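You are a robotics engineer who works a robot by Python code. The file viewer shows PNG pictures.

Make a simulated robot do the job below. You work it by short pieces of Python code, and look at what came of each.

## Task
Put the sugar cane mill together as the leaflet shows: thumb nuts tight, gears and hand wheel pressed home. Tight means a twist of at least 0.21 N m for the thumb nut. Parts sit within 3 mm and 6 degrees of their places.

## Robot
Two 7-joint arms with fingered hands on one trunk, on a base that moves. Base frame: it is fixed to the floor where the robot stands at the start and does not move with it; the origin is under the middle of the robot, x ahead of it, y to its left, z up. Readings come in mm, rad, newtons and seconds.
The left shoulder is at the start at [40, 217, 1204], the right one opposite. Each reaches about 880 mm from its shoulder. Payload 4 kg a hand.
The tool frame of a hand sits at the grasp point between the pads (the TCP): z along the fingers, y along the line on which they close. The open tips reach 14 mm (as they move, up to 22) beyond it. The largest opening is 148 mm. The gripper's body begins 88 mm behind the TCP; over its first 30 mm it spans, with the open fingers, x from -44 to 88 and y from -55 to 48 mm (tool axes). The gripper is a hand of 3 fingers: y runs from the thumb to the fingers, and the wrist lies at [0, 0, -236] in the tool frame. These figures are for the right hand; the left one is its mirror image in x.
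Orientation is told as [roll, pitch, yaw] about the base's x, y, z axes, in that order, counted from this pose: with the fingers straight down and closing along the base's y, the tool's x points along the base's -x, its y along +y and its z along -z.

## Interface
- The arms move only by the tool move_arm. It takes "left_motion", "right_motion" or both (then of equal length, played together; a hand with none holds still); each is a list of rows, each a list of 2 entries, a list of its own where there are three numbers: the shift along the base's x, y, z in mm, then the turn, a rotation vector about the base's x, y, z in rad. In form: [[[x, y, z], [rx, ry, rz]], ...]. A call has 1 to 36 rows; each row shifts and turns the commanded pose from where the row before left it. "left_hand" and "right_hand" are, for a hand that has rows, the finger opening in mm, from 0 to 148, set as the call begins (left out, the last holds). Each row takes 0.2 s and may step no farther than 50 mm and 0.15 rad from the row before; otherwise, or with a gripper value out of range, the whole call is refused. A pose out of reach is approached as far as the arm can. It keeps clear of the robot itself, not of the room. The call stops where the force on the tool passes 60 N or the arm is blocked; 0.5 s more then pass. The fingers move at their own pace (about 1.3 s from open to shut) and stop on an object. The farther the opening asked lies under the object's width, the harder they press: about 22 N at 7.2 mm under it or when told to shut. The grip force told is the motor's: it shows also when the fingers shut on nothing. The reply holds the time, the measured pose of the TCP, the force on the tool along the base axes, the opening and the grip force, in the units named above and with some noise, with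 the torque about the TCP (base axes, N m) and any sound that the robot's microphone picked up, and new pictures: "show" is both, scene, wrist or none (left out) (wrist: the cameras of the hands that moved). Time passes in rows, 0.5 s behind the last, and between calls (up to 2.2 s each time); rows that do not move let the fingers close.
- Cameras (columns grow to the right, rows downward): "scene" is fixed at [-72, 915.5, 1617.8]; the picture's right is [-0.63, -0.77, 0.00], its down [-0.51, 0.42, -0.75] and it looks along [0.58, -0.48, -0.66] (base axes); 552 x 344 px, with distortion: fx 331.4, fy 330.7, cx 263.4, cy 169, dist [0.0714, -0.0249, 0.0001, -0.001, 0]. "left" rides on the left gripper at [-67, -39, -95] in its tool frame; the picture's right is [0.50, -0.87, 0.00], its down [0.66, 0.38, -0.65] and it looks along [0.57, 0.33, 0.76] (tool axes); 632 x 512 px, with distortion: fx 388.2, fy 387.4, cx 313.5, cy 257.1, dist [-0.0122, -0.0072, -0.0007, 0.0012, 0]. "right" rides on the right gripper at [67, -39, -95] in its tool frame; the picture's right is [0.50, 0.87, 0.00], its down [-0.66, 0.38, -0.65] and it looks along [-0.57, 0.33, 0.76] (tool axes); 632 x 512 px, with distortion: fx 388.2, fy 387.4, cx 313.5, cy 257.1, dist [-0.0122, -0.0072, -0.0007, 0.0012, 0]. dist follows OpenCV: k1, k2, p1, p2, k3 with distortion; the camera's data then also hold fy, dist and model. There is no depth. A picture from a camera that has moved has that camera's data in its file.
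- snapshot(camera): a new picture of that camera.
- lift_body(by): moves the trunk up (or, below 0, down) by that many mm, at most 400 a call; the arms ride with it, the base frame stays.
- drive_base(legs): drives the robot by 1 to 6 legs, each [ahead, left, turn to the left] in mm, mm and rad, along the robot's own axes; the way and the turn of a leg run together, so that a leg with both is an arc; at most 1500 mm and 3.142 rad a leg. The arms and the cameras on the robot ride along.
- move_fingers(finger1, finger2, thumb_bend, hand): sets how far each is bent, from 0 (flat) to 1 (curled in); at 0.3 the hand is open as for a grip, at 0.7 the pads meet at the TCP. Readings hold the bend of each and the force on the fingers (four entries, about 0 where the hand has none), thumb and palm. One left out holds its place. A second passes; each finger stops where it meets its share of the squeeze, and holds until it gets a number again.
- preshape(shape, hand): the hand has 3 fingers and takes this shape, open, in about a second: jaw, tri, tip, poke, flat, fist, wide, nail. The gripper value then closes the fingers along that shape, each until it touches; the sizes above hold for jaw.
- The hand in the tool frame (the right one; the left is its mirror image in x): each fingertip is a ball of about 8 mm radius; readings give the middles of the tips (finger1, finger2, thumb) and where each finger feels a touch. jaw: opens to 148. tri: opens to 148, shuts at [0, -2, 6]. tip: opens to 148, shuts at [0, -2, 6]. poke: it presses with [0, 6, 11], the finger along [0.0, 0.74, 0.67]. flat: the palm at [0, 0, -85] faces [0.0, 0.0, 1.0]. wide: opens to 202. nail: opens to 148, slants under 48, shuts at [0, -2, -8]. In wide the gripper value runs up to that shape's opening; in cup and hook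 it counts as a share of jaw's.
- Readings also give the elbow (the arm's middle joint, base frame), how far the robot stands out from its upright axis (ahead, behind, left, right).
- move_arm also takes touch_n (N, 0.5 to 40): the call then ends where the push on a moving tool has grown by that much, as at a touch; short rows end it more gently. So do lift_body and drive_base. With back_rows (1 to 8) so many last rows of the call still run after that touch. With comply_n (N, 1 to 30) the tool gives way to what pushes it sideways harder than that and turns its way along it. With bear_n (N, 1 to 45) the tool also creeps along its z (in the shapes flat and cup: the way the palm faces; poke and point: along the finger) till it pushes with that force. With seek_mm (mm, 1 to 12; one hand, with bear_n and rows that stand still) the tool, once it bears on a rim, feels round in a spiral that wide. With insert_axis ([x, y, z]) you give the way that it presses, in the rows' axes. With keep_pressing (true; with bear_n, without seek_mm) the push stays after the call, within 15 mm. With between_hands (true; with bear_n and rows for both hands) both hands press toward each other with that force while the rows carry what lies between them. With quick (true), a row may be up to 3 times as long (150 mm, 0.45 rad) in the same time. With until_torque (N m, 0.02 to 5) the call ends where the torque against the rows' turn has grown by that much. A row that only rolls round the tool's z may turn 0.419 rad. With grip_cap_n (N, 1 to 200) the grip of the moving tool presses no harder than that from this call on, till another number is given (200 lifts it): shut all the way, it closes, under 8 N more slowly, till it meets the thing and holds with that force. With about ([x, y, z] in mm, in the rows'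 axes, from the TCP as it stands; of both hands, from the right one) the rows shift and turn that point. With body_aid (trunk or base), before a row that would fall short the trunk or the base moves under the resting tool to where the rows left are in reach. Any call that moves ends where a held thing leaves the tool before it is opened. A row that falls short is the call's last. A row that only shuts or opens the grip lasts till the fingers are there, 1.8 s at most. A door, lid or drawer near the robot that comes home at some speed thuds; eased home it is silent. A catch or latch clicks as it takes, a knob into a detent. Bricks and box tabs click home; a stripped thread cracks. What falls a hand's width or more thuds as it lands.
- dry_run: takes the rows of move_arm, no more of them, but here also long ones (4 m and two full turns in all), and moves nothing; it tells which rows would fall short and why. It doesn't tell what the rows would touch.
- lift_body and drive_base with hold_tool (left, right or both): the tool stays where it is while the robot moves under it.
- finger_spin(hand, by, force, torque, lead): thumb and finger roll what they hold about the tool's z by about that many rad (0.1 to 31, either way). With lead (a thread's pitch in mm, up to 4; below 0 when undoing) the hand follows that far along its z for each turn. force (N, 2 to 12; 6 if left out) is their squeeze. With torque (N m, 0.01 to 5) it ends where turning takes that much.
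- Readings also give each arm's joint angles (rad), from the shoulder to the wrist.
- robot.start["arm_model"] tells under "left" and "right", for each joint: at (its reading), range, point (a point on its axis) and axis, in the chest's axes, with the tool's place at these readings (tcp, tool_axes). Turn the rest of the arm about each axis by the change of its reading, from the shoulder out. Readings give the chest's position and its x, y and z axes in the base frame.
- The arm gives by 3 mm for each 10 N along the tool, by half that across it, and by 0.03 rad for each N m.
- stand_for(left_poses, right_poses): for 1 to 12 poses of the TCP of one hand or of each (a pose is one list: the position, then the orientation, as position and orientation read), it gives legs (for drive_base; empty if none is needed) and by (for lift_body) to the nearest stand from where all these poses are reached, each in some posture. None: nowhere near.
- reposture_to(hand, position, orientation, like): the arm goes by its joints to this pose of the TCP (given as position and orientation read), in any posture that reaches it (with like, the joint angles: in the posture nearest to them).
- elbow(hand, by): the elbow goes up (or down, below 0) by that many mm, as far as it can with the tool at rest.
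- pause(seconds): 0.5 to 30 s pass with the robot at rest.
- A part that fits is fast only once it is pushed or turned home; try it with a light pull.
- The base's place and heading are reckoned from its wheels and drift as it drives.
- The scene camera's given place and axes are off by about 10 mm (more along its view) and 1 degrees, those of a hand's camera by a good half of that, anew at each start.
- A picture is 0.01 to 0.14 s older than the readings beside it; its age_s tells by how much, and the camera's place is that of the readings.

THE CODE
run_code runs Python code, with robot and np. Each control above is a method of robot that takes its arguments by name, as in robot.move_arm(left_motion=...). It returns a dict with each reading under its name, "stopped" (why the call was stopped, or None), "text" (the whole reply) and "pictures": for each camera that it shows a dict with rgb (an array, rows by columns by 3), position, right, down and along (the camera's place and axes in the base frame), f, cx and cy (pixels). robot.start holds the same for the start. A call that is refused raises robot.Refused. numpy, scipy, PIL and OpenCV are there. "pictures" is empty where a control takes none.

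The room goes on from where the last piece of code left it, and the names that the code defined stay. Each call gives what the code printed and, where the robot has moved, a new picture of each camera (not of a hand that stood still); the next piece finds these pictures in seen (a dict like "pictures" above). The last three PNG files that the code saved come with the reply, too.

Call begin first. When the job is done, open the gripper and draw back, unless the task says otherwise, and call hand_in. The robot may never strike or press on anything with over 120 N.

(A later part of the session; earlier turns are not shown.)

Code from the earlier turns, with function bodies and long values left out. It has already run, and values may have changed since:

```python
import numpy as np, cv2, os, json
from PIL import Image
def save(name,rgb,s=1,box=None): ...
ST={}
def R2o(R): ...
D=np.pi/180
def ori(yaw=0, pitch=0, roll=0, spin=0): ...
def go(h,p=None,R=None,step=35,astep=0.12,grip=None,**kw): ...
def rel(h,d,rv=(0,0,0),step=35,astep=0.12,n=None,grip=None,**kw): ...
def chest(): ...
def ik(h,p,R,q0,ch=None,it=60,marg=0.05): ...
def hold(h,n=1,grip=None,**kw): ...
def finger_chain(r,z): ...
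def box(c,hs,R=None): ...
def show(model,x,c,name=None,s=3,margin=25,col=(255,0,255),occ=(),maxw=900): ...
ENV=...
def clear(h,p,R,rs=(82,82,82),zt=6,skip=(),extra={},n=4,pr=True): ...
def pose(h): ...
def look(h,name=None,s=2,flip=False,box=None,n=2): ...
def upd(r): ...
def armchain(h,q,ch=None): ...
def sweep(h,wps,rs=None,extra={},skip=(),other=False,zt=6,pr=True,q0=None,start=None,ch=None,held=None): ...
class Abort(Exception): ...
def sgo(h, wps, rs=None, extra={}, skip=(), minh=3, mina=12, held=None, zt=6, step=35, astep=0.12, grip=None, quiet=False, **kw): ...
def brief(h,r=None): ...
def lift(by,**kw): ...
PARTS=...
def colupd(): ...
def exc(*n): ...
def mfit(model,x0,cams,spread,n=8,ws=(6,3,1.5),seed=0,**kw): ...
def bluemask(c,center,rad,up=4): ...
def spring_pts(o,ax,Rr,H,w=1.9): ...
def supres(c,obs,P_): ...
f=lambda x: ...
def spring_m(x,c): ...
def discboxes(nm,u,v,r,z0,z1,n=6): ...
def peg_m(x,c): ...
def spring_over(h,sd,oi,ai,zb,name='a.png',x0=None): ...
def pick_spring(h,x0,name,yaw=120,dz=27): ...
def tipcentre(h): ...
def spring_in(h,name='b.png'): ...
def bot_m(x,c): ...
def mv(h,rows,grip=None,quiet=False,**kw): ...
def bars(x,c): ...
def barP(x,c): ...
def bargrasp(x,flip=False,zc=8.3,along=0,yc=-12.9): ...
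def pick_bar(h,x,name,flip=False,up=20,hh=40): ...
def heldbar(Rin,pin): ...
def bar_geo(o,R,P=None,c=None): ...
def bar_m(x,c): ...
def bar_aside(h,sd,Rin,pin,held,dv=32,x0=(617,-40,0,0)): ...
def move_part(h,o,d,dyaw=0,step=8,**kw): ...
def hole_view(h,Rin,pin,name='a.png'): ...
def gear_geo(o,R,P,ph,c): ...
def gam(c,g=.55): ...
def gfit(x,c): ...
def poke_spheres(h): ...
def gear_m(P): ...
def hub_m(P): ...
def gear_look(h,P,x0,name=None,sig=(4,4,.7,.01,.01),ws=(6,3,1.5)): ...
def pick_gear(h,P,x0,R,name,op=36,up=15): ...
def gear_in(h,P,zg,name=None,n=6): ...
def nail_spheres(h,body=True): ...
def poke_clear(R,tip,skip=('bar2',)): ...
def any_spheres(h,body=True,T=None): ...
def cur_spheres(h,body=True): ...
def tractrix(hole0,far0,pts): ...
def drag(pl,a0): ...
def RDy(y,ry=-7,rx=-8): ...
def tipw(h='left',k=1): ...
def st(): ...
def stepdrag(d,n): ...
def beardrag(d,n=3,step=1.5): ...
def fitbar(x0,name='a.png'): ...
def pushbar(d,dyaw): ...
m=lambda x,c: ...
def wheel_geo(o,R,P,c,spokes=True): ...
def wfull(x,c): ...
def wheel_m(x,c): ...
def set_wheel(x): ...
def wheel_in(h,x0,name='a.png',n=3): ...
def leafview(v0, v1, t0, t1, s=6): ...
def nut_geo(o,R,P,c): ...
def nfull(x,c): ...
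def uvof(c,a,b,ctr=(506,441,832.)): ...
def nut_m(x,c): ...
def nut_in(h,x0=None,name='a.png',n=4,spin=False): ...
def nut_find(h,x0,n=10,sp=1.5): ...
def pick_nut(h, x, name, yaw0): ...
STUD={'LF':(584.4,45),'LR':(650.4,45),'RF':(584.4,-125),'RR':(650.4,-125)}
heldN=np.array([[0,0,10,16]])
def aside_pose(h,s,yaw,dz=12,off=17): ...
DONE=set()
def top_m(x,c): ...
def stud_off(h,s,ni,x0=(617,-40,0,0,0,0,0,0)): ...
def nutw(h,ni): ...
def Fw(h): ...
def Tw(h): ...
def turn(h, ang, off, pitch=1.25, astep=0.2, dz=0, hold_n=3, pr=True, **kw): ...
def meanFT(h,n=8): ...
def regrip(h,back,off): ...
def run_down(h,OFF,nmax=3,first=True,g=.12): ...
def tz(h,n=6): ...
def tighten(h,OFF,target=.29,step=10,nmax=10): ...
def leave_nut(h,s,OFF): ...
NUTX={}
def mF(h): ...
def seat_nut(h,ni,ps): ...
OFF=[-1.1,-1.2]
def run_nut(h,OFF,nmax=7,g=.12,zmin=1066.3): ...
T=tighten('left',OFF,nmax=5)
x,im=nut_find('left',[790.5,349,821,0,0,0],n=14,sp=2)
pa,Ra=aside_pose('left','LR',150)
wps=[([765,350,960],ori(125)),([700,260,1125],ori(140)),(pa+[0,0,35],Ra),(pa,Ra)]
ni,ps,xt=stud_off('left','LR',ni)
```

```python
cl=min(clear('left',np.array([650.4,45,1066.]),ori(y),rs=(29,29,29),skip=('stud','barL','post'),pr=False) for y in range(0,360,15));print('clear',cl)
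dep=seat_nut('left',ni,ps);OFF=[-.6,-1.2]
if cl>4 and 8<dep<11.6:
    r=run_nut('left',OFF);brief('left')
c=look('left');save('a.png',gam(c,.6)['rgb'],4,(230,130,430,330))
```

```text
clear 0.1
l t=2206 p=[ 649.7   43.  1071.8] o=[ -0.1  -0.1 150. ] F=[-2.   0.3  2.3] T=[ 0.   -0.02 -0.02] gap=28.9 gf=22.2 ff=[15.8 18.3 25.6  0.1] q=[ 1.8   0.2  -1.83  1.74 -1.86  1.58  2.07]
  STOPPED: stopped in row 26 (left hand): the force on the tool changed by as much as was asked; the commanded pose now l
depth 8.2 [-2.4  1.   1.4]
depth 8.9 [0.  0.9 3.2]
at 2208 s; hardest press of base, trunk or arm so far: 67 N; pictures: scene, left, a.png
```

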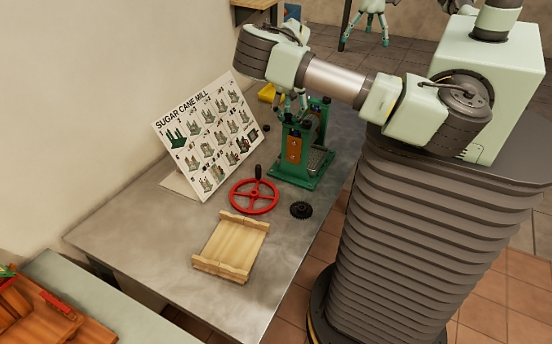

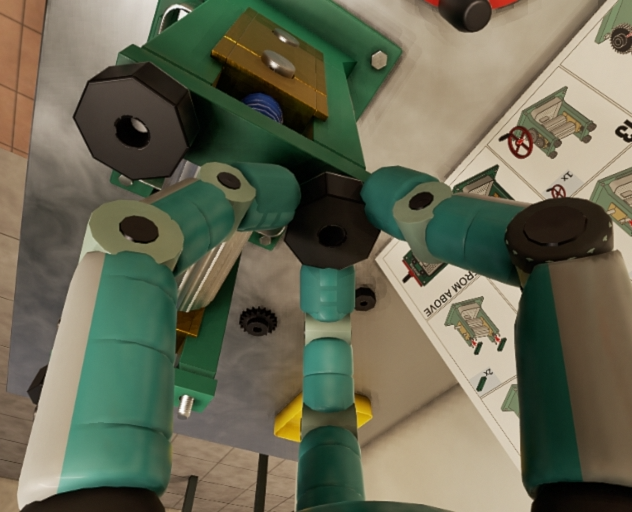

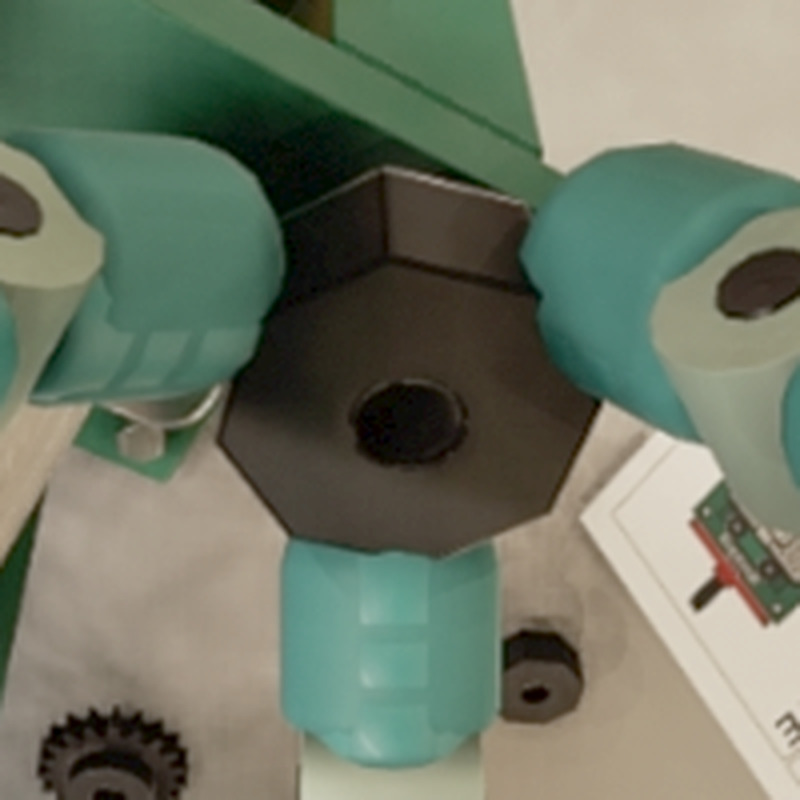

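```python
for rs in(29,26,25,21):
  for z in(1066,1068):
    best=min((clear('left',np.array([650.4,45,z]),ori(y),rs=(rs,)*3,skip=('stud','barL','post'),pr=False),y) for y in range(0,360,10));print(rs,z,best,end=' ');clear('left',np.array([650.4,45,z]),ori(best[1]),rs=(rs,)*3,skip=('stud','barL','post'),n=2)
print(finger_chain(28,6).round(1))
```

```text
29 1066 (0.1, 30) [(0.1, 'nutLF', 'f2'), (18.0, 'sprL', 'f2')]
29 1068 (1.4, 30) [(1.4, 'nutLF', 'f2'), (20.0, 'sprL', 'f2')]
26 1066 (2.2, 30) [(2.2, 'nutLF', 'f2'), (18.0, 'sprL', 'f2')]
26 1068 (3.3, 30) [(3.3, 'nutLF', 'f2'), (20.0, 'sprL', 'f2')]
25 1066 (3.0, 30) [(3.0, 'nutLF', 'f2'), (18.0, 'sprL', 'f2')]
25 1068 (4.0, 30) [(4.0, 'nutLF', 'f2'), (20.0, 'sprL', 'f2')]
21 1066 (6.3, 30) [(6.3, 'nutLF', 'f2'), (18.1, 'sprL', 'f2')]
21 1068 (7.1, 30) [(7.1, 'nutLF', 'f2'), (20.1, 'sprL', 'f2')]
[[ 36.  -88. ]
 [ 53.3 -41.1]
 [ 42.4  -7.8]
 [ 28.    6. ]]
at 2208 s; hardest press of base, trunk or arm so far: 67 N; pictures: none, as the robot has not moved
```

```python
def run_nut(h,OFF,nmax=7,g=.12,zmin=1067.8,op=37):
    p0,R0_=pose(h);z0=p0[2]+.5
    for k in range(nmax):
        if k:
            hold(h,1,op,quiet=True);hold(h,1,quiet=True);r=turn(h,-1.5*np.pi,OFF,pitch=0,astep=.3,hold_n=1,pr=False)
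            go(h,np.r_[p0[:2],max(zmin,z0-.94*k-.3)],R0_,step=3,quiet=True);hold(h,1,0,quiet=True);hold(h,3,quiet=True)
            print('regrip',k,Fw(h).round(1),ST[h+'_finger_gap'],ST[h+'_grip_force'])
        for i in range(3):
            r=turn(h,np.pi/2,OFF,until_torque=g,astep=.15,hold_n=2,pr=(i==2))
            if r['stopped'] or (Tw(h)[2]>g and tz(h,3).mean()>g*.8): print('guard after %.2f turns'%(k*.75+(i+.5)*.25));return r
    return r
r=run_nut('left',OFF);brief('left')
c=look('left');save('a.png',gam(c,.6)['rgb'],4,(230,130,430,330))
```

```text
p [ 651.5   44.8 1070.7] yaw -120 q7 -2.61 F [ 2.5 -3.   0.3] T [ 0.01  -0.026 -0.03 ] gap 29.2 []
regrip 1 [-1.1 -1.8  1. ] 30.5 21.7
p [ 651.3   44.7 1069.3] yaw -120 q7 -2.60 F [ 2.8 -5.   0.2] T [-0.035 -0.006  0.04 ] gap 30.5 []
regrip 2 [ 2.3 -2.6 -0.6] 31.1 21.8
p [ 651.1   45.2 1069.1] yaw -120 q7 -2.60 F [ 4.2 -3.7 -0.1] T [-0.008 -0.095  0.02 ] gap 31.1 []
regrip 3 [3.1 0.6 1. ] 32.3 22.0
p [ 650.9   44.8 1068.6] yaw -120 q7 -2.59 F [ 2.7 -0.7 -0.6] T [ 0.006 -0.112  0.   ] gap 31.7 []
regrip 4 [5.1 4.9 3. ] 33.1 22.1
p [ 650.9   44.7 1067.9] yaw -121 q7 -2.60 F [0.4 0.5 0.8] T [-0.027 -0.087  0.05 ] gap 32.0 []
regrip 5 [ 1.2 -1.8  0.5] 30.1 21.8
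p [ 651.1   44.8 1066.5] yaw -121 q7 -2.60 F [ 7.3 -1.8 -0.9] T [-0.025 -0.109  0.01 ] gap 30.0 []
regrip 6 [-1.8 -1.   0.1] 29.5 15.0
p [ 653.3   43.3 1067.4] yaw -120 q7 -2.58 F [ 7.8 -6.1 -0.8] T [-0.074 -0.044  0.02 ] gap 29.4 []
l t=2332 p=[ 653.3   43.3 1067.4] o=[   0.6    0.1 -120.3] F=[ 7.8 -6.1 -0.8] T=[-0.07 -0.04  0.02] gap=29.4 gf=21.5 ff=[22.7 15.6 16.7  0.1] q=[ 1.91  0.16 -2.    1.76 -1.68  1.36 -2.58]
at 2332 s; hardest press of base, trunk or arm so far: 67 N; pictures: scene, left, a.png
```

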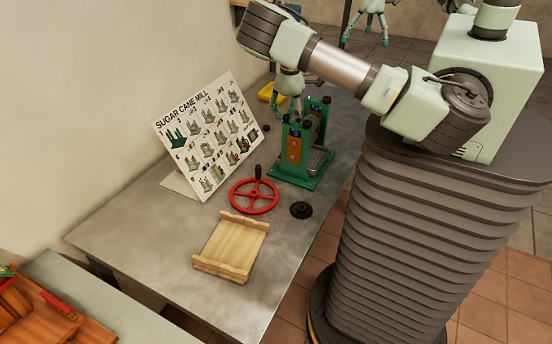

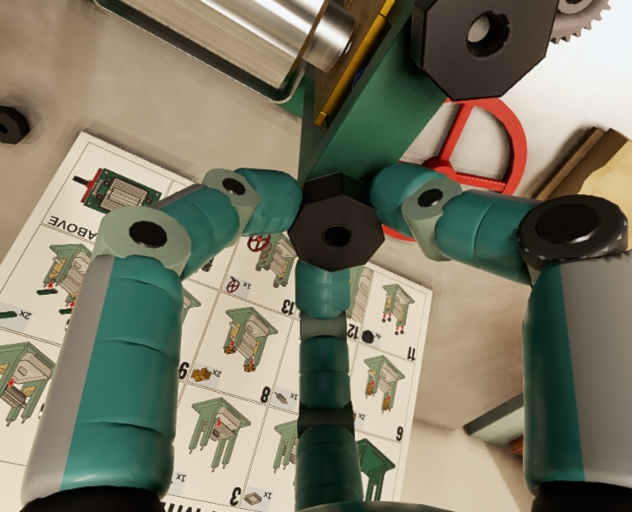

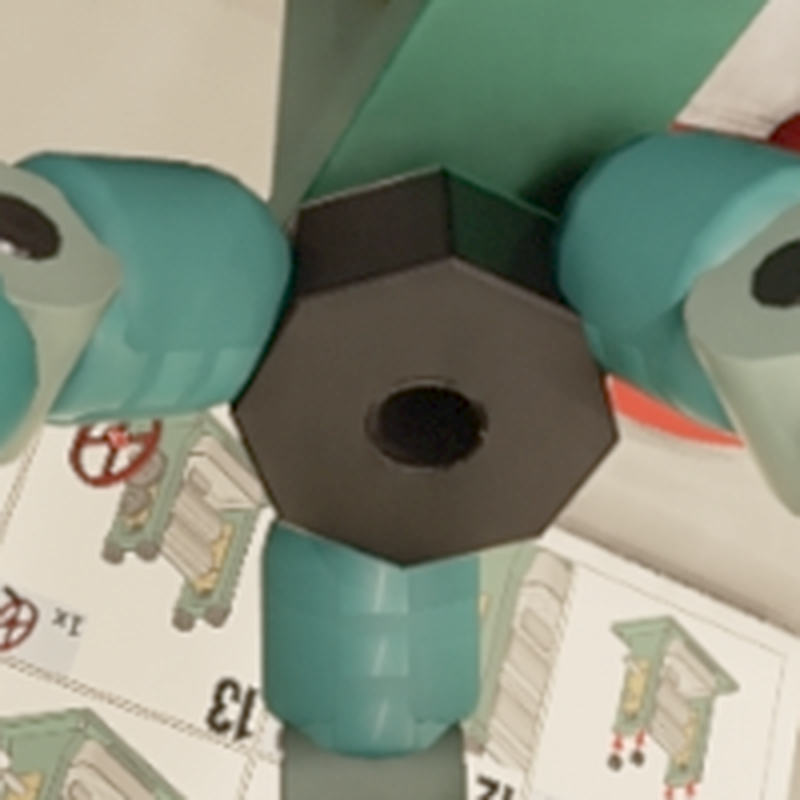

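```python
hold('left',1,38,quiet=True);hold('left',1,quiet=True);rel('left',[0,0,16],step=4,quiet=True);hold('left',1,44,quiet=True);hold('left',2,quiet=True)
def nut_on(h,s,z=1047,n=12):
    c=gam(look(h),.6);x=mfit(nut_m,np.r_[STUD[s],z,0,0,0],[c],[1,1,1,0,0,14],n=n,ws=(6,3,1.5),sig=[2,2,3,.01,.01,25],spacing=1,thr=2)
    xt=mfit(top_m,(617.4,-40,0,0,0,0,0,0),[c],[1.2,1.2,0,0,0,0,0,0],n=4,ws=(6,3,1.5),sig=[3,3,1.5,.7,.5,.5,.5,.5],spacing=1.2,thr=2,occ=nut_m(x,c)[1]+[box([*STUD[s],1052],[6,6,10])])
    return x,xt,show(nut_m,x,c,None,s=5,maxw=600)
x,xt,im=nut_on('left','LR');Image.fromarray(im).save('a.png');brief('left')
```

```text
416 [ 651.49   44.26 1047.62    0.      0.     25.08] [(229, 0.3)]
  382 [ 651.46   44.32 1047.6     0.      0.     23.49] [(229, 0.35)]
  236 [ 650.37   44.46 1048.87    0.      0.    -15.75] [(198, 0.59)]
  100 [618.24 -41.59  -0.62   0.24   0.05  -0.     0.     0.  ] [(60, 0.35)]
  98 [618.47 -41.5   -0.73   0.26   0.05  -0.03   0.     0.  ] [(60, 0.36)]
  97 [618.75 -41.46  -0.82   0.3    0.03  -0.04   0.     0.  ] [(60, 0.37)]
l t=2337 p=[ 649.4   44.3 1083.8] o=[   0.2    0.4 -119.8] F=[ 0.6  0.9 -0.9] T=[-0.01 -0.02 -0.02] gap=43.3 gf=0.0 ff=[0.  0.  0.1 0.1] q=[ 1.94  0.16 -1.99  1.76 -1.66  1.39 -2.61]
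at 2337 s; hardest press of base, trunk or arm so far: 67 N; pictures: scene, left, a.png
```

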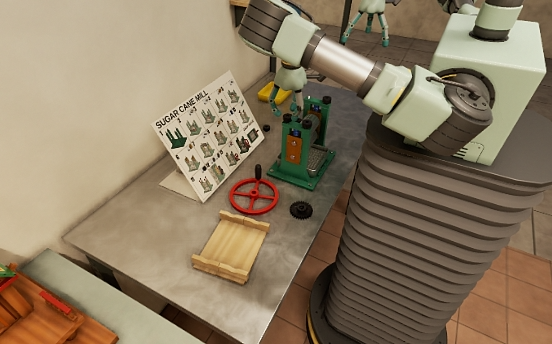

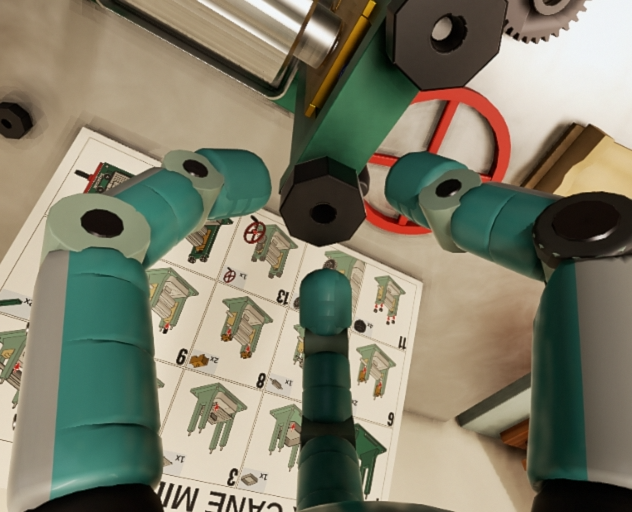

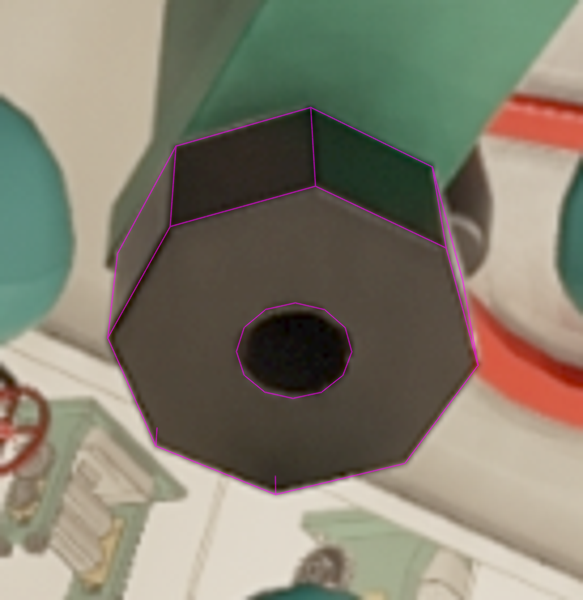

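```python
def grab_on(h,s,yaw0,z=1047,pr=True):
    # hand is open and above the nut; turn to near yaw0, centre on the nut with the thumb on a flat, go down and grip
    p,R=pose(h);q7=ST[h+'_joint angles'][6];y=R2o(R)[2]/D;dy=(yaw0-y)%360
    if abs(q7+dy*D)>2.85: dy-=360
    if abs(dy)>1: turn(h,-dy*D,[0,0],pitch=0,astep=.35,hold_n=2,pr=False)
    c=gam(look(h),.6);x=mfit(nut_m,np.r_[STUD[s],z,0,0,0],[c],[1,1,.7,0,0,14],n=10,ws=(6,3,1.5),sig=[2,2,2,.01,.01,25],spacing=1,thr=2);im=show(nut_m,x,c,'a.png',s=5,maxw=600)
    y=R2o(pose(h)[1])[2]/D;k=np.round((y-90-(x[5]+22.5))/45);Rg=ori(x[5]+22.5+45*k+90)
    off=np.array(NOFF[h]+[0]);pg=np.r_[x[:2],max(x[2]+20.3,1067.3)]-Rg@off
    go(h,np.r_[pg[:2],pose(h)[0][2]],Rg,step=3,quiet=True);hold(h,1,39,quiet=True)
    r=go(h,pg,Rg,step=2.5,touch_n=4,quiet=True)
    if r['stopped']: raise Abort('touched')
    hold(h,1,0,quiet=True);F=mF(h);print('grip',F.round(1),ST[h+'_finger_gap'],ST[h+'_grip_force'],'q7',ST[h+'_joint angles'][6]);return x
def let_go(h):
    hold(h,1,39,quiet=True);hold(h,1,quiet=True);rel(h,[0,0,17],step=4,quiet=True);hold(h,1,44,quiet=True)
def stroke(h,g=.12):
    for i in range(3):
        if ST[h+'_joint angles'][6]-np.pi/2<-2.9: break
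        r=turn(h,np.pi/2,NOFF[h],until_torque=g,astep=.15,hold_n=2)
        if r['stopped'] or (Tw(h)[2]>g and tz(h,3).mean()>g*.8): return True
    return False
NOFF={'left':[-.7,-.8],'right':[0,0]}
for k in range(3):
    x=grab_on('left','LR',160,z=x[2]-(.9 if k else 0))
    if stroke('left'): print('guard');break
    let_go('left')
```

```text
404 [ 651.02   44.55 1048.57    0.      0.     24.51] [(226, 0.31)]
  391 [ 651.08   44.55 1048.52    0.      0.     24.8 ] [(227, 0.33)]
  241 [ 650.83   44.51 1048.49    0.      0.     -0.15] [(195, 0.56)]
grip [-0.3  1.7  0. ] 24.0 17.4 q7 2.613
p [ 649.8   44.  1068.8] yaw 92 q7 1.09 F [-0.6  2.6 -0.1] T [ 0.008 -0.058  0.04 ] gap 23.9 []
p [ 649.7   45.6 1068.6] yaw 2 q7 -0.48 F [-1.1  3.7  0.5] T [-0.029 -0.042  0.08 ] gap 24.0 []
p [ 651.2   45.5 1068.2] yaw -87 q7 -2.04 F [1.8 0.3 0.3] T [0.003 0.032 0.02 ] gap 23.7 []
  402 [ 650.47   45.12 1047.64    0.      0.     24.67] [(229, 0.32)]
  397 [ 650.53   45.12 1047.58    0.      0.     24.96] [(230, 0.33)]
  263 [ 648.25   45.87 1049.95    0.      0.     -0.18] [(197, 0.5)]
grip [ 0.9 -0.6 -1.4] 27.7 22.0 q7 2.641
p [ 649.6   44.3 1067.6] yaw 92 q7 1.09 F [-3.6  0.6  0.1] T [0.039 0.016 0.07 ] gap 28.2 []
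p [ 649.8   46.  1067.4] yaw 2 q7 -0.48 F [-1.4  2.9  0. ] T [-0.004 -0.009  0.06 ] gap 27.9 []
p [ 651.3   45.7 1067.2] yaw -88 q7 -2.04 F [ 4.1  1.6 -0.4] T [-0.003 -0.032 -0.01 ] gap 28.0 []
  402 [ 651.03   44.96 1047.14    0.      0.     24.98] [(225, 0.31)]
  380 [ 650.99   44.95 1047.17    0.      0.     24.74] [(224, 0.34)]
  217 [ 650.82   44.91 1047.27    0.      0.      8.54] [(202, 0.68)]
grip [-0.6 -0.7  0.3] 27.5 15.0 q7 2.658
p [ 649.9   44.3 1067. ] yaw 93 q7 1.12 F [ 0.1 -0.3 -3.1] T [-0.045 -0.002  0.01 ] gap 27.6 []
p [ 649.8   45.9 1066.8] yaw 2 q7 -0.47 F [-3.1  1.2  0.4] T [-0.035 -0.006 -0.01 ] gap 27.5 []
l t=2406 p=[ 651.3   45.9 1066.2] o=[ -0.3   0.3 -85.2] F=[ 1.4 -1.4  0.3] T=[-0.03  0.    0.14] gap=27.5 gf=21.4 ff=[20.  17.3 22.7  0. ] q=[ 1.92  0.15 -2.03  1.74 -1.64  1.35 -2.  ]
  STOPPED: stopped in row 11 (left hand): the torque grew by the amount asked; the commanded pose is now the measured one
p [ 651.3   45.9 1066.2] yaw -85 q7 -2.00 F [ 1.8 -1.   0.4] T [-0.032  0.003  0.17 ] gap 27.6 []
guard
at 2406 s; hardest press of base, trunk or arm so far: 67 N; pictures: scene, left, a.png
```

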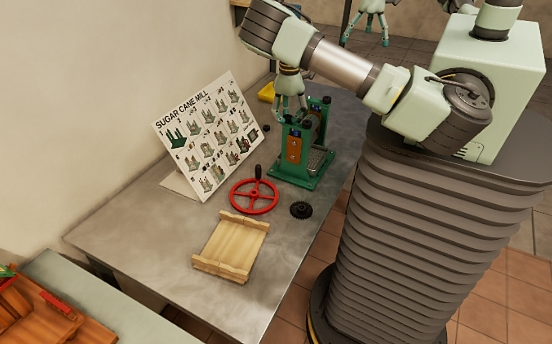

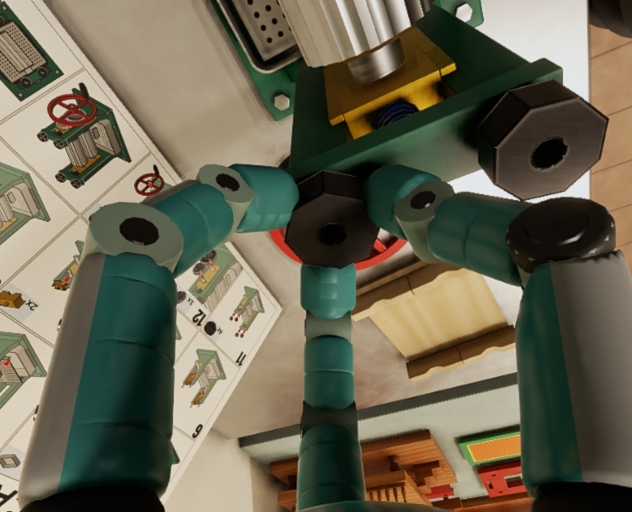

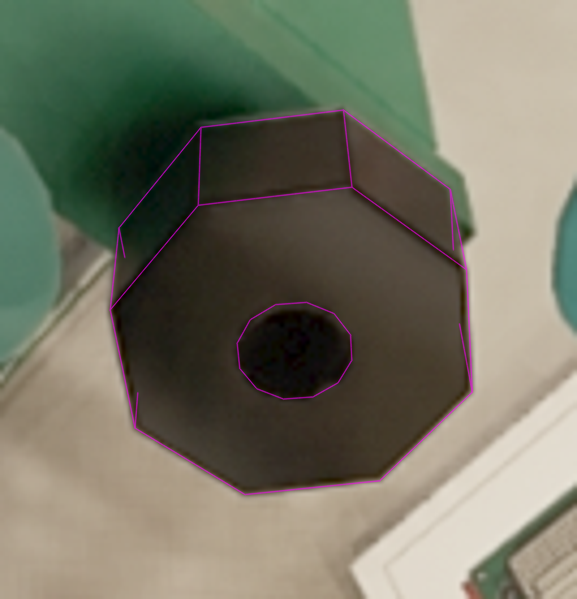

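```python
T=tighten('left',NOFF['left'],nmax=4)
def leave_nut(h,s,OFF):
    turn(h,-2*D,OFF,pitch=0,hold_n=0,pr=False);let_go(h);hold(h,2,quiet=True);print('zero',tz(h,4).mean().round(3))
    c=gam(look(h),.6);x=mfit(nut_m,np.r_[STUD[s],1046.3,0,0,R2o(c['tcp'][1])[2]/D+113-180],[c],[.6,.6,.5,0,0,8],n=6,ws=(5,3,1.5),sig=[1.5,1.5,2,.01,.01,12],spacing=1,thr=2);show(nut_m,x,c,'a.png',s=5,maxw=600)
    rel(h,[0,0,30],step=6,touch_n=5,quiet=True);DONE.add(s);ENV['nut'+s]=box([*STUD[s],1057],[14.5,14.5,11]);return x
if T>.28: NUTX['LR']=leave_nut('left','LR',NOFF['left']);brief('left')
```

```text
yaw -95 q7 -2.17 first 0.26 mean 0.240 [0.23 0.24 0.27 0.22 0.24] F [ 1.7 -0.7  0.3] gap 27.9 []
yaw -105 q7 -2.34 first 0.27 mean 0.288 [0.3  0.29 0.3  0.27 0.28] F [ 1.8 -1.4  0.7] gap 28.1 []
yaw -114 q7 -2.51 first 0.37 mean 0.358 [0.35 0.36 0.38 0.33 0.37] F [ 1.9 -2.9 -0.2] gap 28.2 []
zero -0.005
  391 [ 649.69   45.26 1046.33    0.      0.   -176.24] [(227, 0.33)]
  391 [ 649.72   45.29 1046.26    0.      0.   -176.22] [(227, 0.33)]
  385 [ 649.72   45.29 1046.26    0.      0.   -176.21] [(227, 0.34)]
l t=2427 p=[ 651.1   45.4 1113.2] o=[  -0.5    0.1 -113.4] F=[ 0.3 -0.  -0.3] T=[ 0.01 -0.    0.01] gap=44.3 gf=0.0 ff=[0.  0.1 0.1 0. ] q=[ 2.    0.16 -1.99  1.73 -1.57  1.41 -2.56]
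at 2427 s; hardest press of base, trunk or arm so far: 67 N; pictures: scene, left, a.png
```

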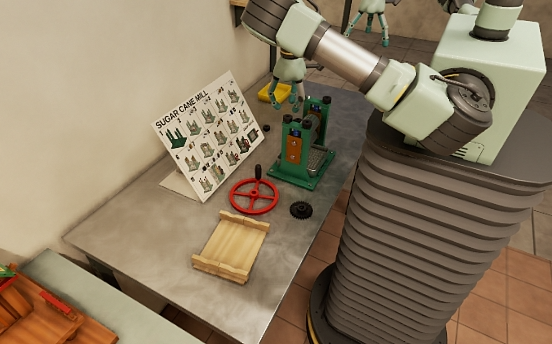

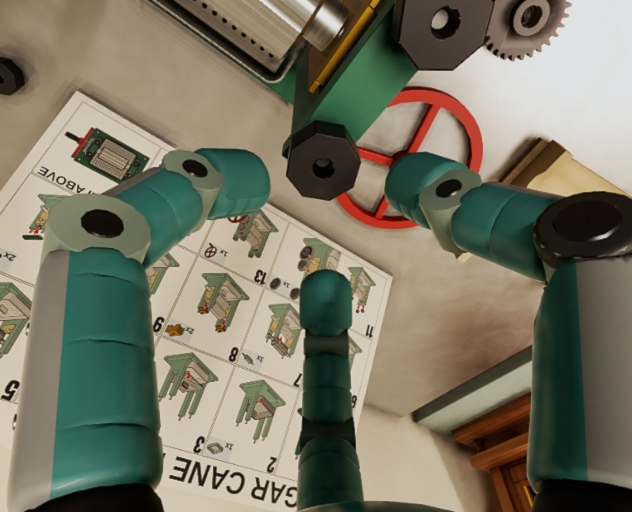

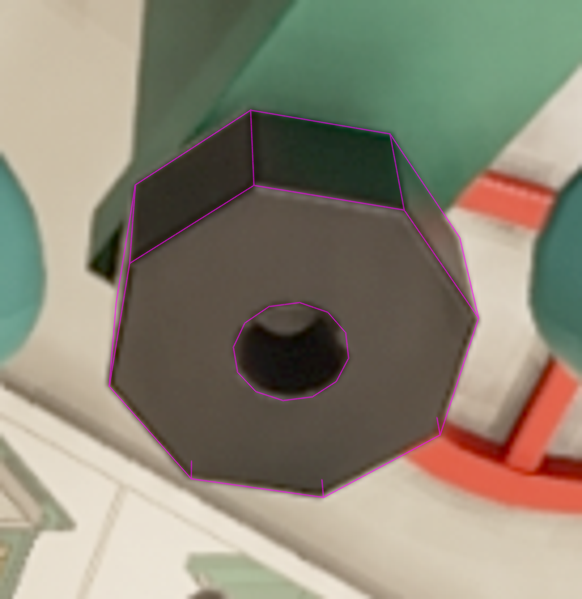

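```python
turn('left',-200*D,[0,0],pitch=0,astep=.35,hold_n=0,pr=False)
sgo('left',[([560,340,1180],ori(130))],extra=PARTS,step=25)
brief('right');c0,C0=chest();print(c0,armchain('right',ST['right_joint angles'])[0][[1,3]].round())
for dv in(0,-80):
  for dz in(-60,-120):
    ch=(c0+[0,dv,dz],C0);q=ik('right',*pose('right'),ST['right_joint angles'],ch)[0];print(dv,dz)
    sweep('right',[([760,-260,1100],ori(20)),([830,-180,920],ori(20)),([842,-172,842],ori(20))],rs=(30,30,30),extra=exc('nut4'),q0=q,ch=ch);print(sweep.q.round(2))
```

```text
l t=2433 p=[ 560.   339.7 1179.6] o=[ -0.2   0.  130.2] F=[ 0.5 -0.  -0.9] T=[-0.   -0.01  0.  ] gap=44.3 gf=0.1 ff=[0.1 0.  0.  0. ] q=[ 2.41  1.01 -2.22  2.24 -1.69  1.68  1.24]
r t=2433 p=[ 560.2 -420.4 1179.4] o=[-0.  -0.1  9.9] F=[-0.1  0.2 -0.4] T=[-0.03 -0.02  0.  ] gap=147.2 gf=0.0 ff=[0.  0.  0.  0.1] q=[ 1.83  1.44 -1.48  1.92 -2.34  2.42  0.99]
[ 202.442   51.004 1301.9  ] [[ 239. -167. 1302.]
 [ 314. -525. 1325.]]
0 -60
  hand (130.5, 'barR', 'f1', 1.0) arm (153.5, 'shelf', 22)  
  hand (24.3, 'leaf', 'f2', 1.0) arm (103.1, 'nutRF', 8)  
  hand (6.5, 'table', 'f1', 1.0) arm (45.7, 'nutRF', 8)  
[ 1.2   0.3  -1.23  0.71 -2.5   1.74  1.06]
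0 -120
  hand (130.5, 'barR', 'f1', 1.0) arm (153.5, 'shelf', 22)  
  hand (24.3, 'leaf', 'f2', 1.0) arm (104.7, 'nutRF', 8)  
  hand (6.5, 'table', 'f1', 1.0) arm (57.7, 'leaf', 22)  
[ 1.32  0.37 -1.36  0.85 -2.4   1.82  1.11]
-80 -60
  hand (130.5, 'barR', 'f1', 1.0) arm (153.5, 'shelf', 22)  
  hand (24.3, 'leaf', 'f2', 1.0) arm (105.9, 'leaf', 22)  
  hand (6.5, 'table', 'f1', 1.0) arm (57.7, 'leaf', 22)  
[ 1.23  0.15 -1.3   0.65 -2.47  1.72  1.17]
-80 -120
  hand (130.5, 'barR', 'f1', 1.0) arm (153.5, 'shelf', 22)  
  hand (24.3, 'leaf', 'f2', 1.0) arm (105.9, 'leaf', 22)  
  hand (6.5, 'table', 'f1', 1.0) arm (57.7, 'leaf', 22)  
[ 1.3   0.21 -1.27  0.8  -2.53  1.89  1.17]
at 2433 s; hardest press of base, trunk or arm so far: 67 N; pictures: scene, left
```

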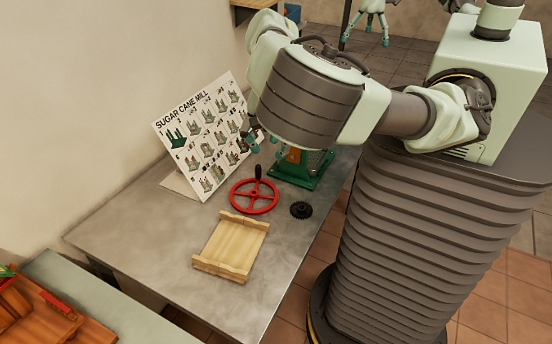

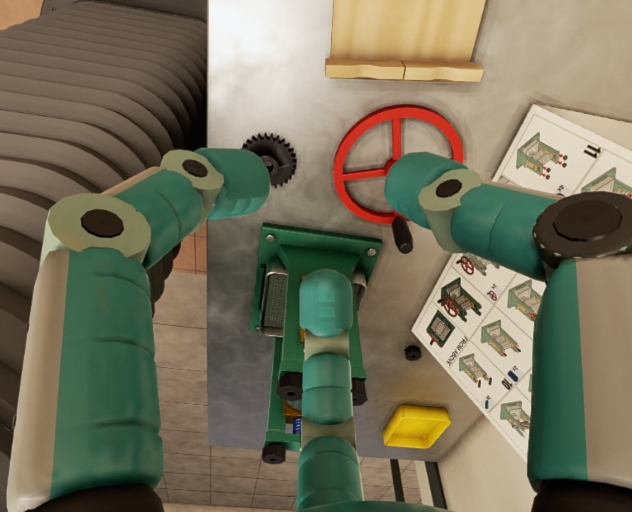

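```python
lift(-120);colupd()
upd(robot.preshape(shape='tip',hand='right'));hold('right',1,44,quiet=True,grip_cap_n=200);hold('right',4,quiet=True)
sgo('right',[([760,-280,1040],ori(20)),([825,-190,930],ori(20)),([835,-180,900],ori(20))],extra=PARTS,step=20);hold('right',2,quiet=True)
x,im=nut_find('right',[842,-172,821,0,0,0],n=14,sp=2);Image.fromarray(im).save('b.png')
ni=pick_nut('right',x,'nut4',20)
```

```text
chest [ 202.   51. 1179.] [-350.0, 155.0] None
r t=2445 p=[ 836.  -179.4  899.4] o=[ 0.2  0.1 20.1] F=[-0.2  0.1 -1. ] T=[-0.01 -0.02 -0.02] gap=43.5 gf=0.1 ff=[0.  0.  0.  0.1] q=[ 1.44  0.45 -1.42  1.   -2.34  1.92  1.14]
  404 [ 842.59 -173.17  821.03    0.      0.     -0.95] [(218, 0.29)]
  402 [ 842.58 -173.19  821.07    0.      0.     -0.97] [(217, 0.29)]
  398 [ 842.7  -173.12  820.94    0.      0.      1.31] [(215, 0.29)]
  398 [ 842.56 -172.61  820.82    0.      0.     -0.77] [(223, 0.31)]
  393 [ 842.56 -172.6   820.81    0.      0.     -0.8 ] [(224, 0.32)]
  391 [ 842.56 -172.6   820.81    0.      0.     -0.8 ] [(223, 0.32)]
r t=2456 p=[ 842.3 -172.3  866.2] o=[ 0.2  0.1 21.6] F=[-0.7  0.6 -0.6] T=[ 0.01  0.02 -0.02] gap=26.8 gf=15.1 ff=[13.1 13.6 16.1  0. ] q=[ 1.39  0.42 -1.42  0.93 -2.33  1.85  1.12]
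  tips r [19.7 18.4 21. ] z [4.9 6.  5.7] bend [0.64, 0.64, 0.62] {'right_touch': [[13.0, 5.6, 5.3], [-13.8, 5.6, 5.9], [0.4, -16.3, 5.3]]}
  358 [ -0.27  -1.62  19.94   0.47  -0.2  156.63] [(143, 0.15)]
  346 [ -0.24  -1.62  19.93   0.45  -0.24 156.66] [(142, 0.16)]
  346 [ -0.25  -1.61  19.94   0.45  -0.24 156.68] [(142, 0.16)]
at 2456 s; hardest press of base, trunk or arm so far: 67 N; pictures: scene, right, left, b.png, a.png
```

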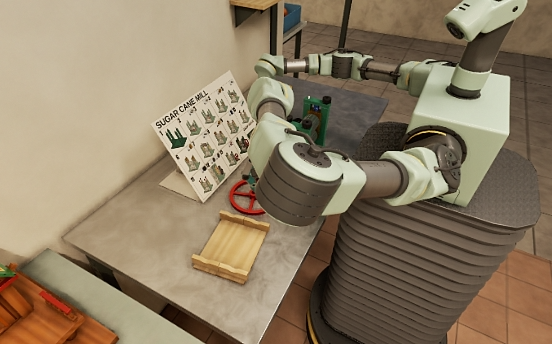

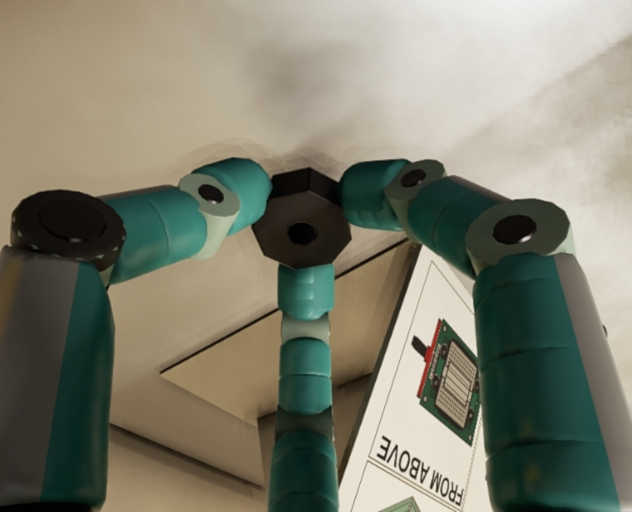

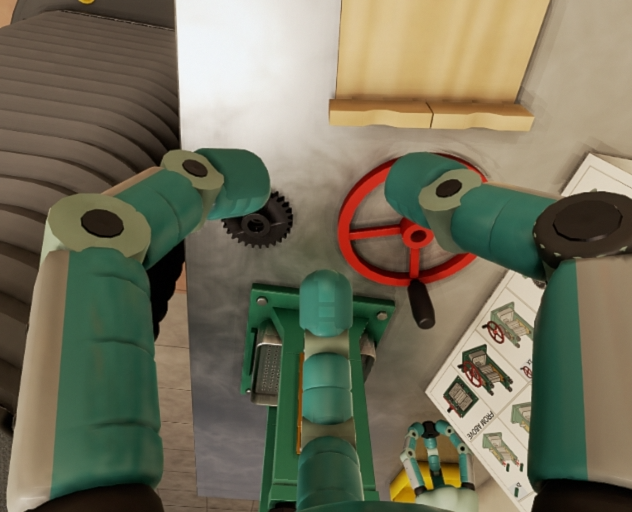

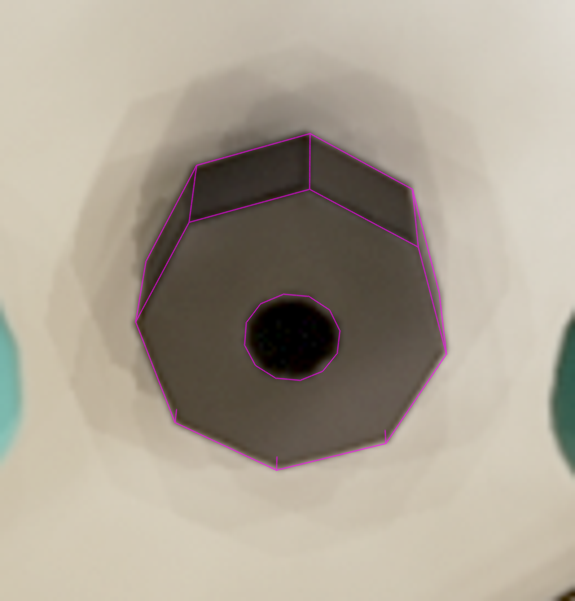

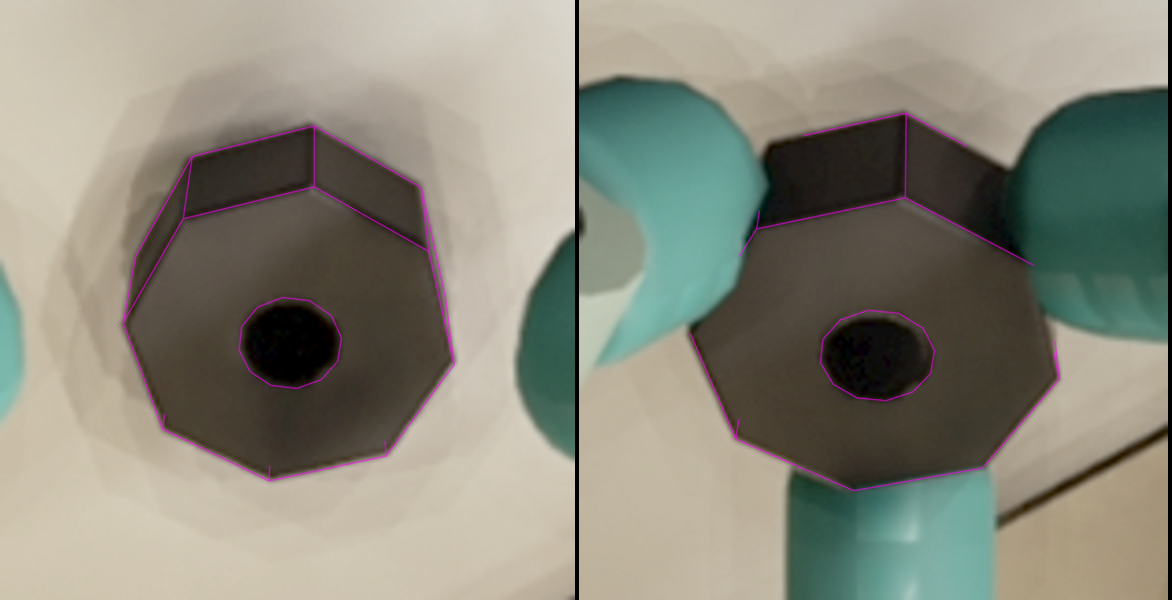

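```python
sgo('right',[([820,-200,960],ori(20)),([740,-220,1125],ori(30)),([670,-160,1135],ori(110))],extra=PARTS,held=heldN,step=20)
sgo('right',[([660,-150,1135],ori(200))],extra=PARTS,held=heldN,step=20,astep=.2)
pa,Ra=aside_pose('right','RR',200)
sgo('right',[(pa+[0,0,30],Ra),(pa,Ra)],extra=PARTS,held=heldN,step=10);hold('right',3,quiet=True)
ni,ps,xt=stud_off('right','RR',ni)
```

```text
r t=2462 p=[ 670.2 -159.9 1135. ] o=[  0.2   0.1 109.8] F=[ 0.6  0.4 -0.7] T=[0.   0.03 0.02] gap=27.4 gf=15.5 ff=[12.4 13.8 18.1  0. ] q=[ 2.    0.72 -1.58  1.74 -2.    2.22 -0.08]
r t=2464 p=[ 660.  -150.2 1135. ] o=[  -0.1   -0.5 -160.3] F=[-0.7 -0.3 -0.6] T=[ 0.02 -0.02  0.  ] gap=26.9 gf=22.2 ff=[17.3 18.5 23.3  0.1] q=[ 2.1   0.7  -1.72  1.77 -1.84  2.08 -1.56]
r t=2466 p=[ 639.4 -138.1 1093.1] o=[  -0.3    0.2 -159.6] F=[-1.2 -0.2 -0.3] T=[ 0.01 -0.02 -0.04] gap=26.9 gf=21.7 ff=[17.3 18.4 23.3  0. ] q=[ 2.01  0.74 -1.68  1.93 -1.86  1.99 -1.39]
  276 [  0.28  -2.33  19.14  -0.29  -0.69 156.25] [(141, 0.26)]
  271 [  0.28  -2.34  19.12  -0.26  -0.66 156.23] [(141, 0.27)]
  266 [  0.34  -2.33  19.08  -0.36  -0.75 156.27] [(141, 0.28)]
  246 [616.92 -39.86   0.19   0.06  -0.    -0.    -0.32   0.24] [(140, 0.32)]
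  242 [616.57 -40.38  -0.17   0.01   0.    -0.    -0.06  -0.65] [(160, 0.41)]
  242 [616.51 -40.44  -0.33   0.02  -0.     0.    -0.04  -0.63] [(160, 0.41)]
stud [ 650.   -124.83 1060.19] nut [ 639.07 -135.89 1073.95] tilt [-0.9 -0.3]
at 2467 s; hardest press of base, trunk or arm so far: 67 N; pictures: scene, right, a.png
```

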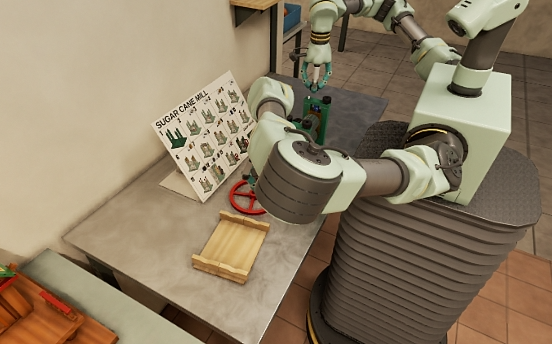

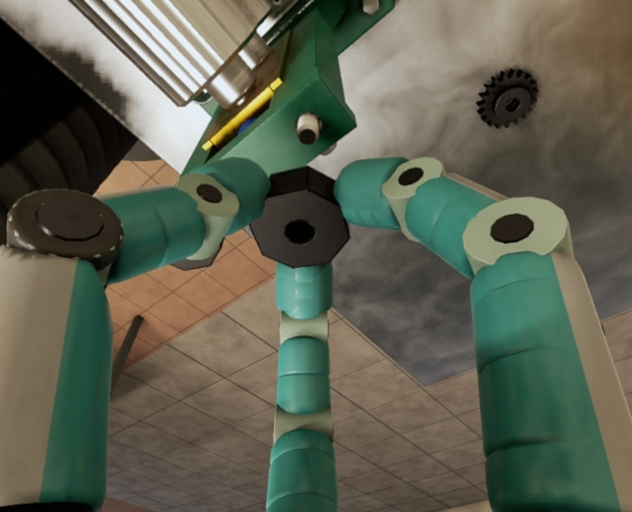

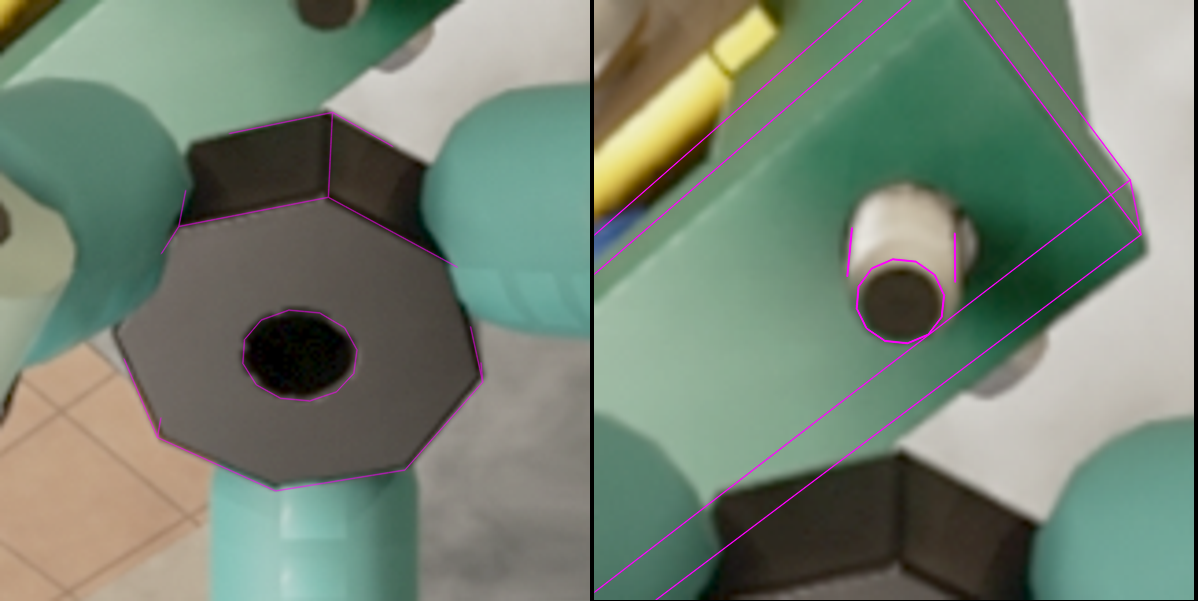

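```python
SQ={'left':1,'right':-1};NOFF['right']=[0,-1.3]
def grab_on(h,s,yaw0,z=1047,pr=True):
    p,R=pose(h);q7=ST[h+'_joint angles'][6];y=R2o(R)[2]/D;dy=(yaw0-y)%360
    if abs(q7+SQ[h]*dy*D)>2.85: dy-=360
    if abs(dy)>1: turn(h,-dy*D,[0,0],pitch=0,astep=.35,hold_n=2,pr=False)
    c=gam(look(h),.6);x=mfit(nut_m,np.r_[STUD[s],z,0,0,0],[c],[1,1,.7,0,0,14],n=10,ws=(6,3,1.5),sig=[2,2,2,.01,.01,25],spacing=1,thr=2);im=show(nut_m,x,c,'a.png',s=5,maxw=600)
    y=R2o(pose(h)[1])[2]/D;k=np.round((y-90-(x[5]+22.5))/45);Rg=ori(x[5]+22.5+45*k+90)
    off=np.array(NOFF[h]+[0]);pg=np.r_[x[:2],max(x[2]+20.3,1067.3)]-Rg@off
    go(h,np.r_[pg[:2],pose(h)[0][2]],Rg,step=3,quiet=True);hold(h,1,39,quiet=True)
    r=go(h,pg,Rg,step=2.5,touch_n=4,quiet=True)
    if r['stopped']: raise Abort('touched')
    hold(h,1,0,quiet=True);F=mF(h);print('grip',F.round(1),ST[h+'_finger_gap'],ST[h+'_grip_force'],'q7',ST[h+'_joint angles'][6]);return x
def stroke(h,g=.12):
    for i in range(3):
        if SQ[h]*ST[h+'_joint angles'][6]-np.pi/2<-2.9: break
        r=turn(h,np.pi/2,NOFF[h],until_torque=g,astep=.15,hold_n=2)
        if r['stopped'] or (Tw(h)[2]>g and tz(h,3).mean()>g*.8): return True
    return False
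def tighten(h,OFF,target=.28,step=10,nmax=10):
    for i in range(nmax):
        r=turn(h,step*D,OFF,astep=.045,hold_n=0,pr=False,until_torque=.3);t0=Tw(h)[2];T=tz(h,5)
        print('yaw %.0f q7 %.2f'%(R2o(pose(h)[1])[2]/D,ST[h+'_joint angles'][6]),'first %.2f mean %.3f'%(t0,T.mean()),T.round(2),'F',Fw(h).round(1),'gap',ST[h+'_finger_gap'],[l for l in r['text'].split('\n') if any(k in l for k in('sound','heard','click','crack'))])
        if T.mean()>target or r['stopped'] or SQ[h]*ST[h+'_joint angles'][6]<-2.75: break
    return T.mean()
dep=seat_nut('right',ni,ps)
if 7.5<dep<11.6:
    g=stroke('right');z=1050.6
    for k in range(2):
        let_go('right');x=grab_on('right','RR',250,z=z);z=x[2]-.9;g=stroke('right')
        if g: break
```

```text
r t=2474 p=[ 650.4 -127.3 1072. ] o=[  -0.2    0.3 -159.7] F=[ 2.4  1.  -0.6] T=[-0.01  0.02 -0.02] gap=27.4 gf=17.5 ff=[13.7 14.3 21.   0. ] q=[ 1.96  0.7  -1.69  1.92 -1.89  1.94 -1.35]
  STOPPED: stopped in row 21 (right hand): the force on the tool changed by as much as was asked; the commanded pose now 
depth 7.3 [ 2.2  1.3 -1. ]
depth 8.0 [1.9 1.5 0.2]
depth 8.7 [0.8 0.1 2.6]
p [ 649.1 -125.8 1070.3] yaw 110 q7 0.17 F [-3.5  2.   0.1] T [0.03 0.02 0.02] gap 27.1 []
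p [ 650.  -123.7 1070.3] yaw 20 q7 1.64 F [-0.9  3.2 -0.3] T [ 0.034 -0.047  0.01 ] gap 27.1 []
  404 [ 650.   -124.48 1051.86    0.      0.     -2.17] [(222, 0.3)]
  402 [ 650.   -124.5  1051.84    0.      0.     -2.2 ] [(221, 0.3)]
  400 [ 649.99 -124.46 1051.89    0.      0.     -0.25] [(224, 0.31)]
grip [-0.6  0.4 -0.3] 26.6 21.9 q7 -2.122
p [ 649.5 -125.6 1072. ] yaw 155 q7 -0.57 F [ 2.6 -0.9  0. ] T [ 0.048 -0.065  0.   ] gap 26.5 []
p [ 648.9 -124.1 1071.8] yaw 65 q7 0.93 F [ 2.1 -0.8  0.9] T [-0.009 -0.072  0.06 ] gap 26.9 []
p [ 650.6 -123.5 1071.6] yaw -25 q7 2.36 F [ 3.   1.3 -1.1] T [-0.019 -0.068  0.03 ] gap 26.3 []
  415 [ 649.69 -124.98 1050.46    0.      0.     -2.63] [(224, 0.29)]
  415 [ 649.69 -124.99 1050.43    0.      0.     -2.65] [(224, 0.29)]
  411 [ 649.69 -124.99 1050.44    0.      0.     -2.02] [(226, 0.3)]
grip [-1.1  0.7  0.1] 24.1 21.7 q7 -2.115
p [ 649.5 -126.1 1070.2] yaw 155 q7 -0.57 F [-1.3  0.5  0.6] T [ 0.042 -0.029  0.04 ] gap 24.1 []
p [ 648.6 -124.4 1069.9] yaw 65 q7 0.94 F [1.6 1.4 0.4] T [-0.012 -0.028  0.01 ] gap 24.6 []
p [ 650.5 -123.8 1069.5] yaw -25 q7 2.37 F [3.5 1.5 0.2] T [-0.021 -0.024 -0.01 ] gap 24.6 []
at 2532 s; hardest press of base, trunk or arm so far: 67 N; pictures: scene, right, a.png
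```

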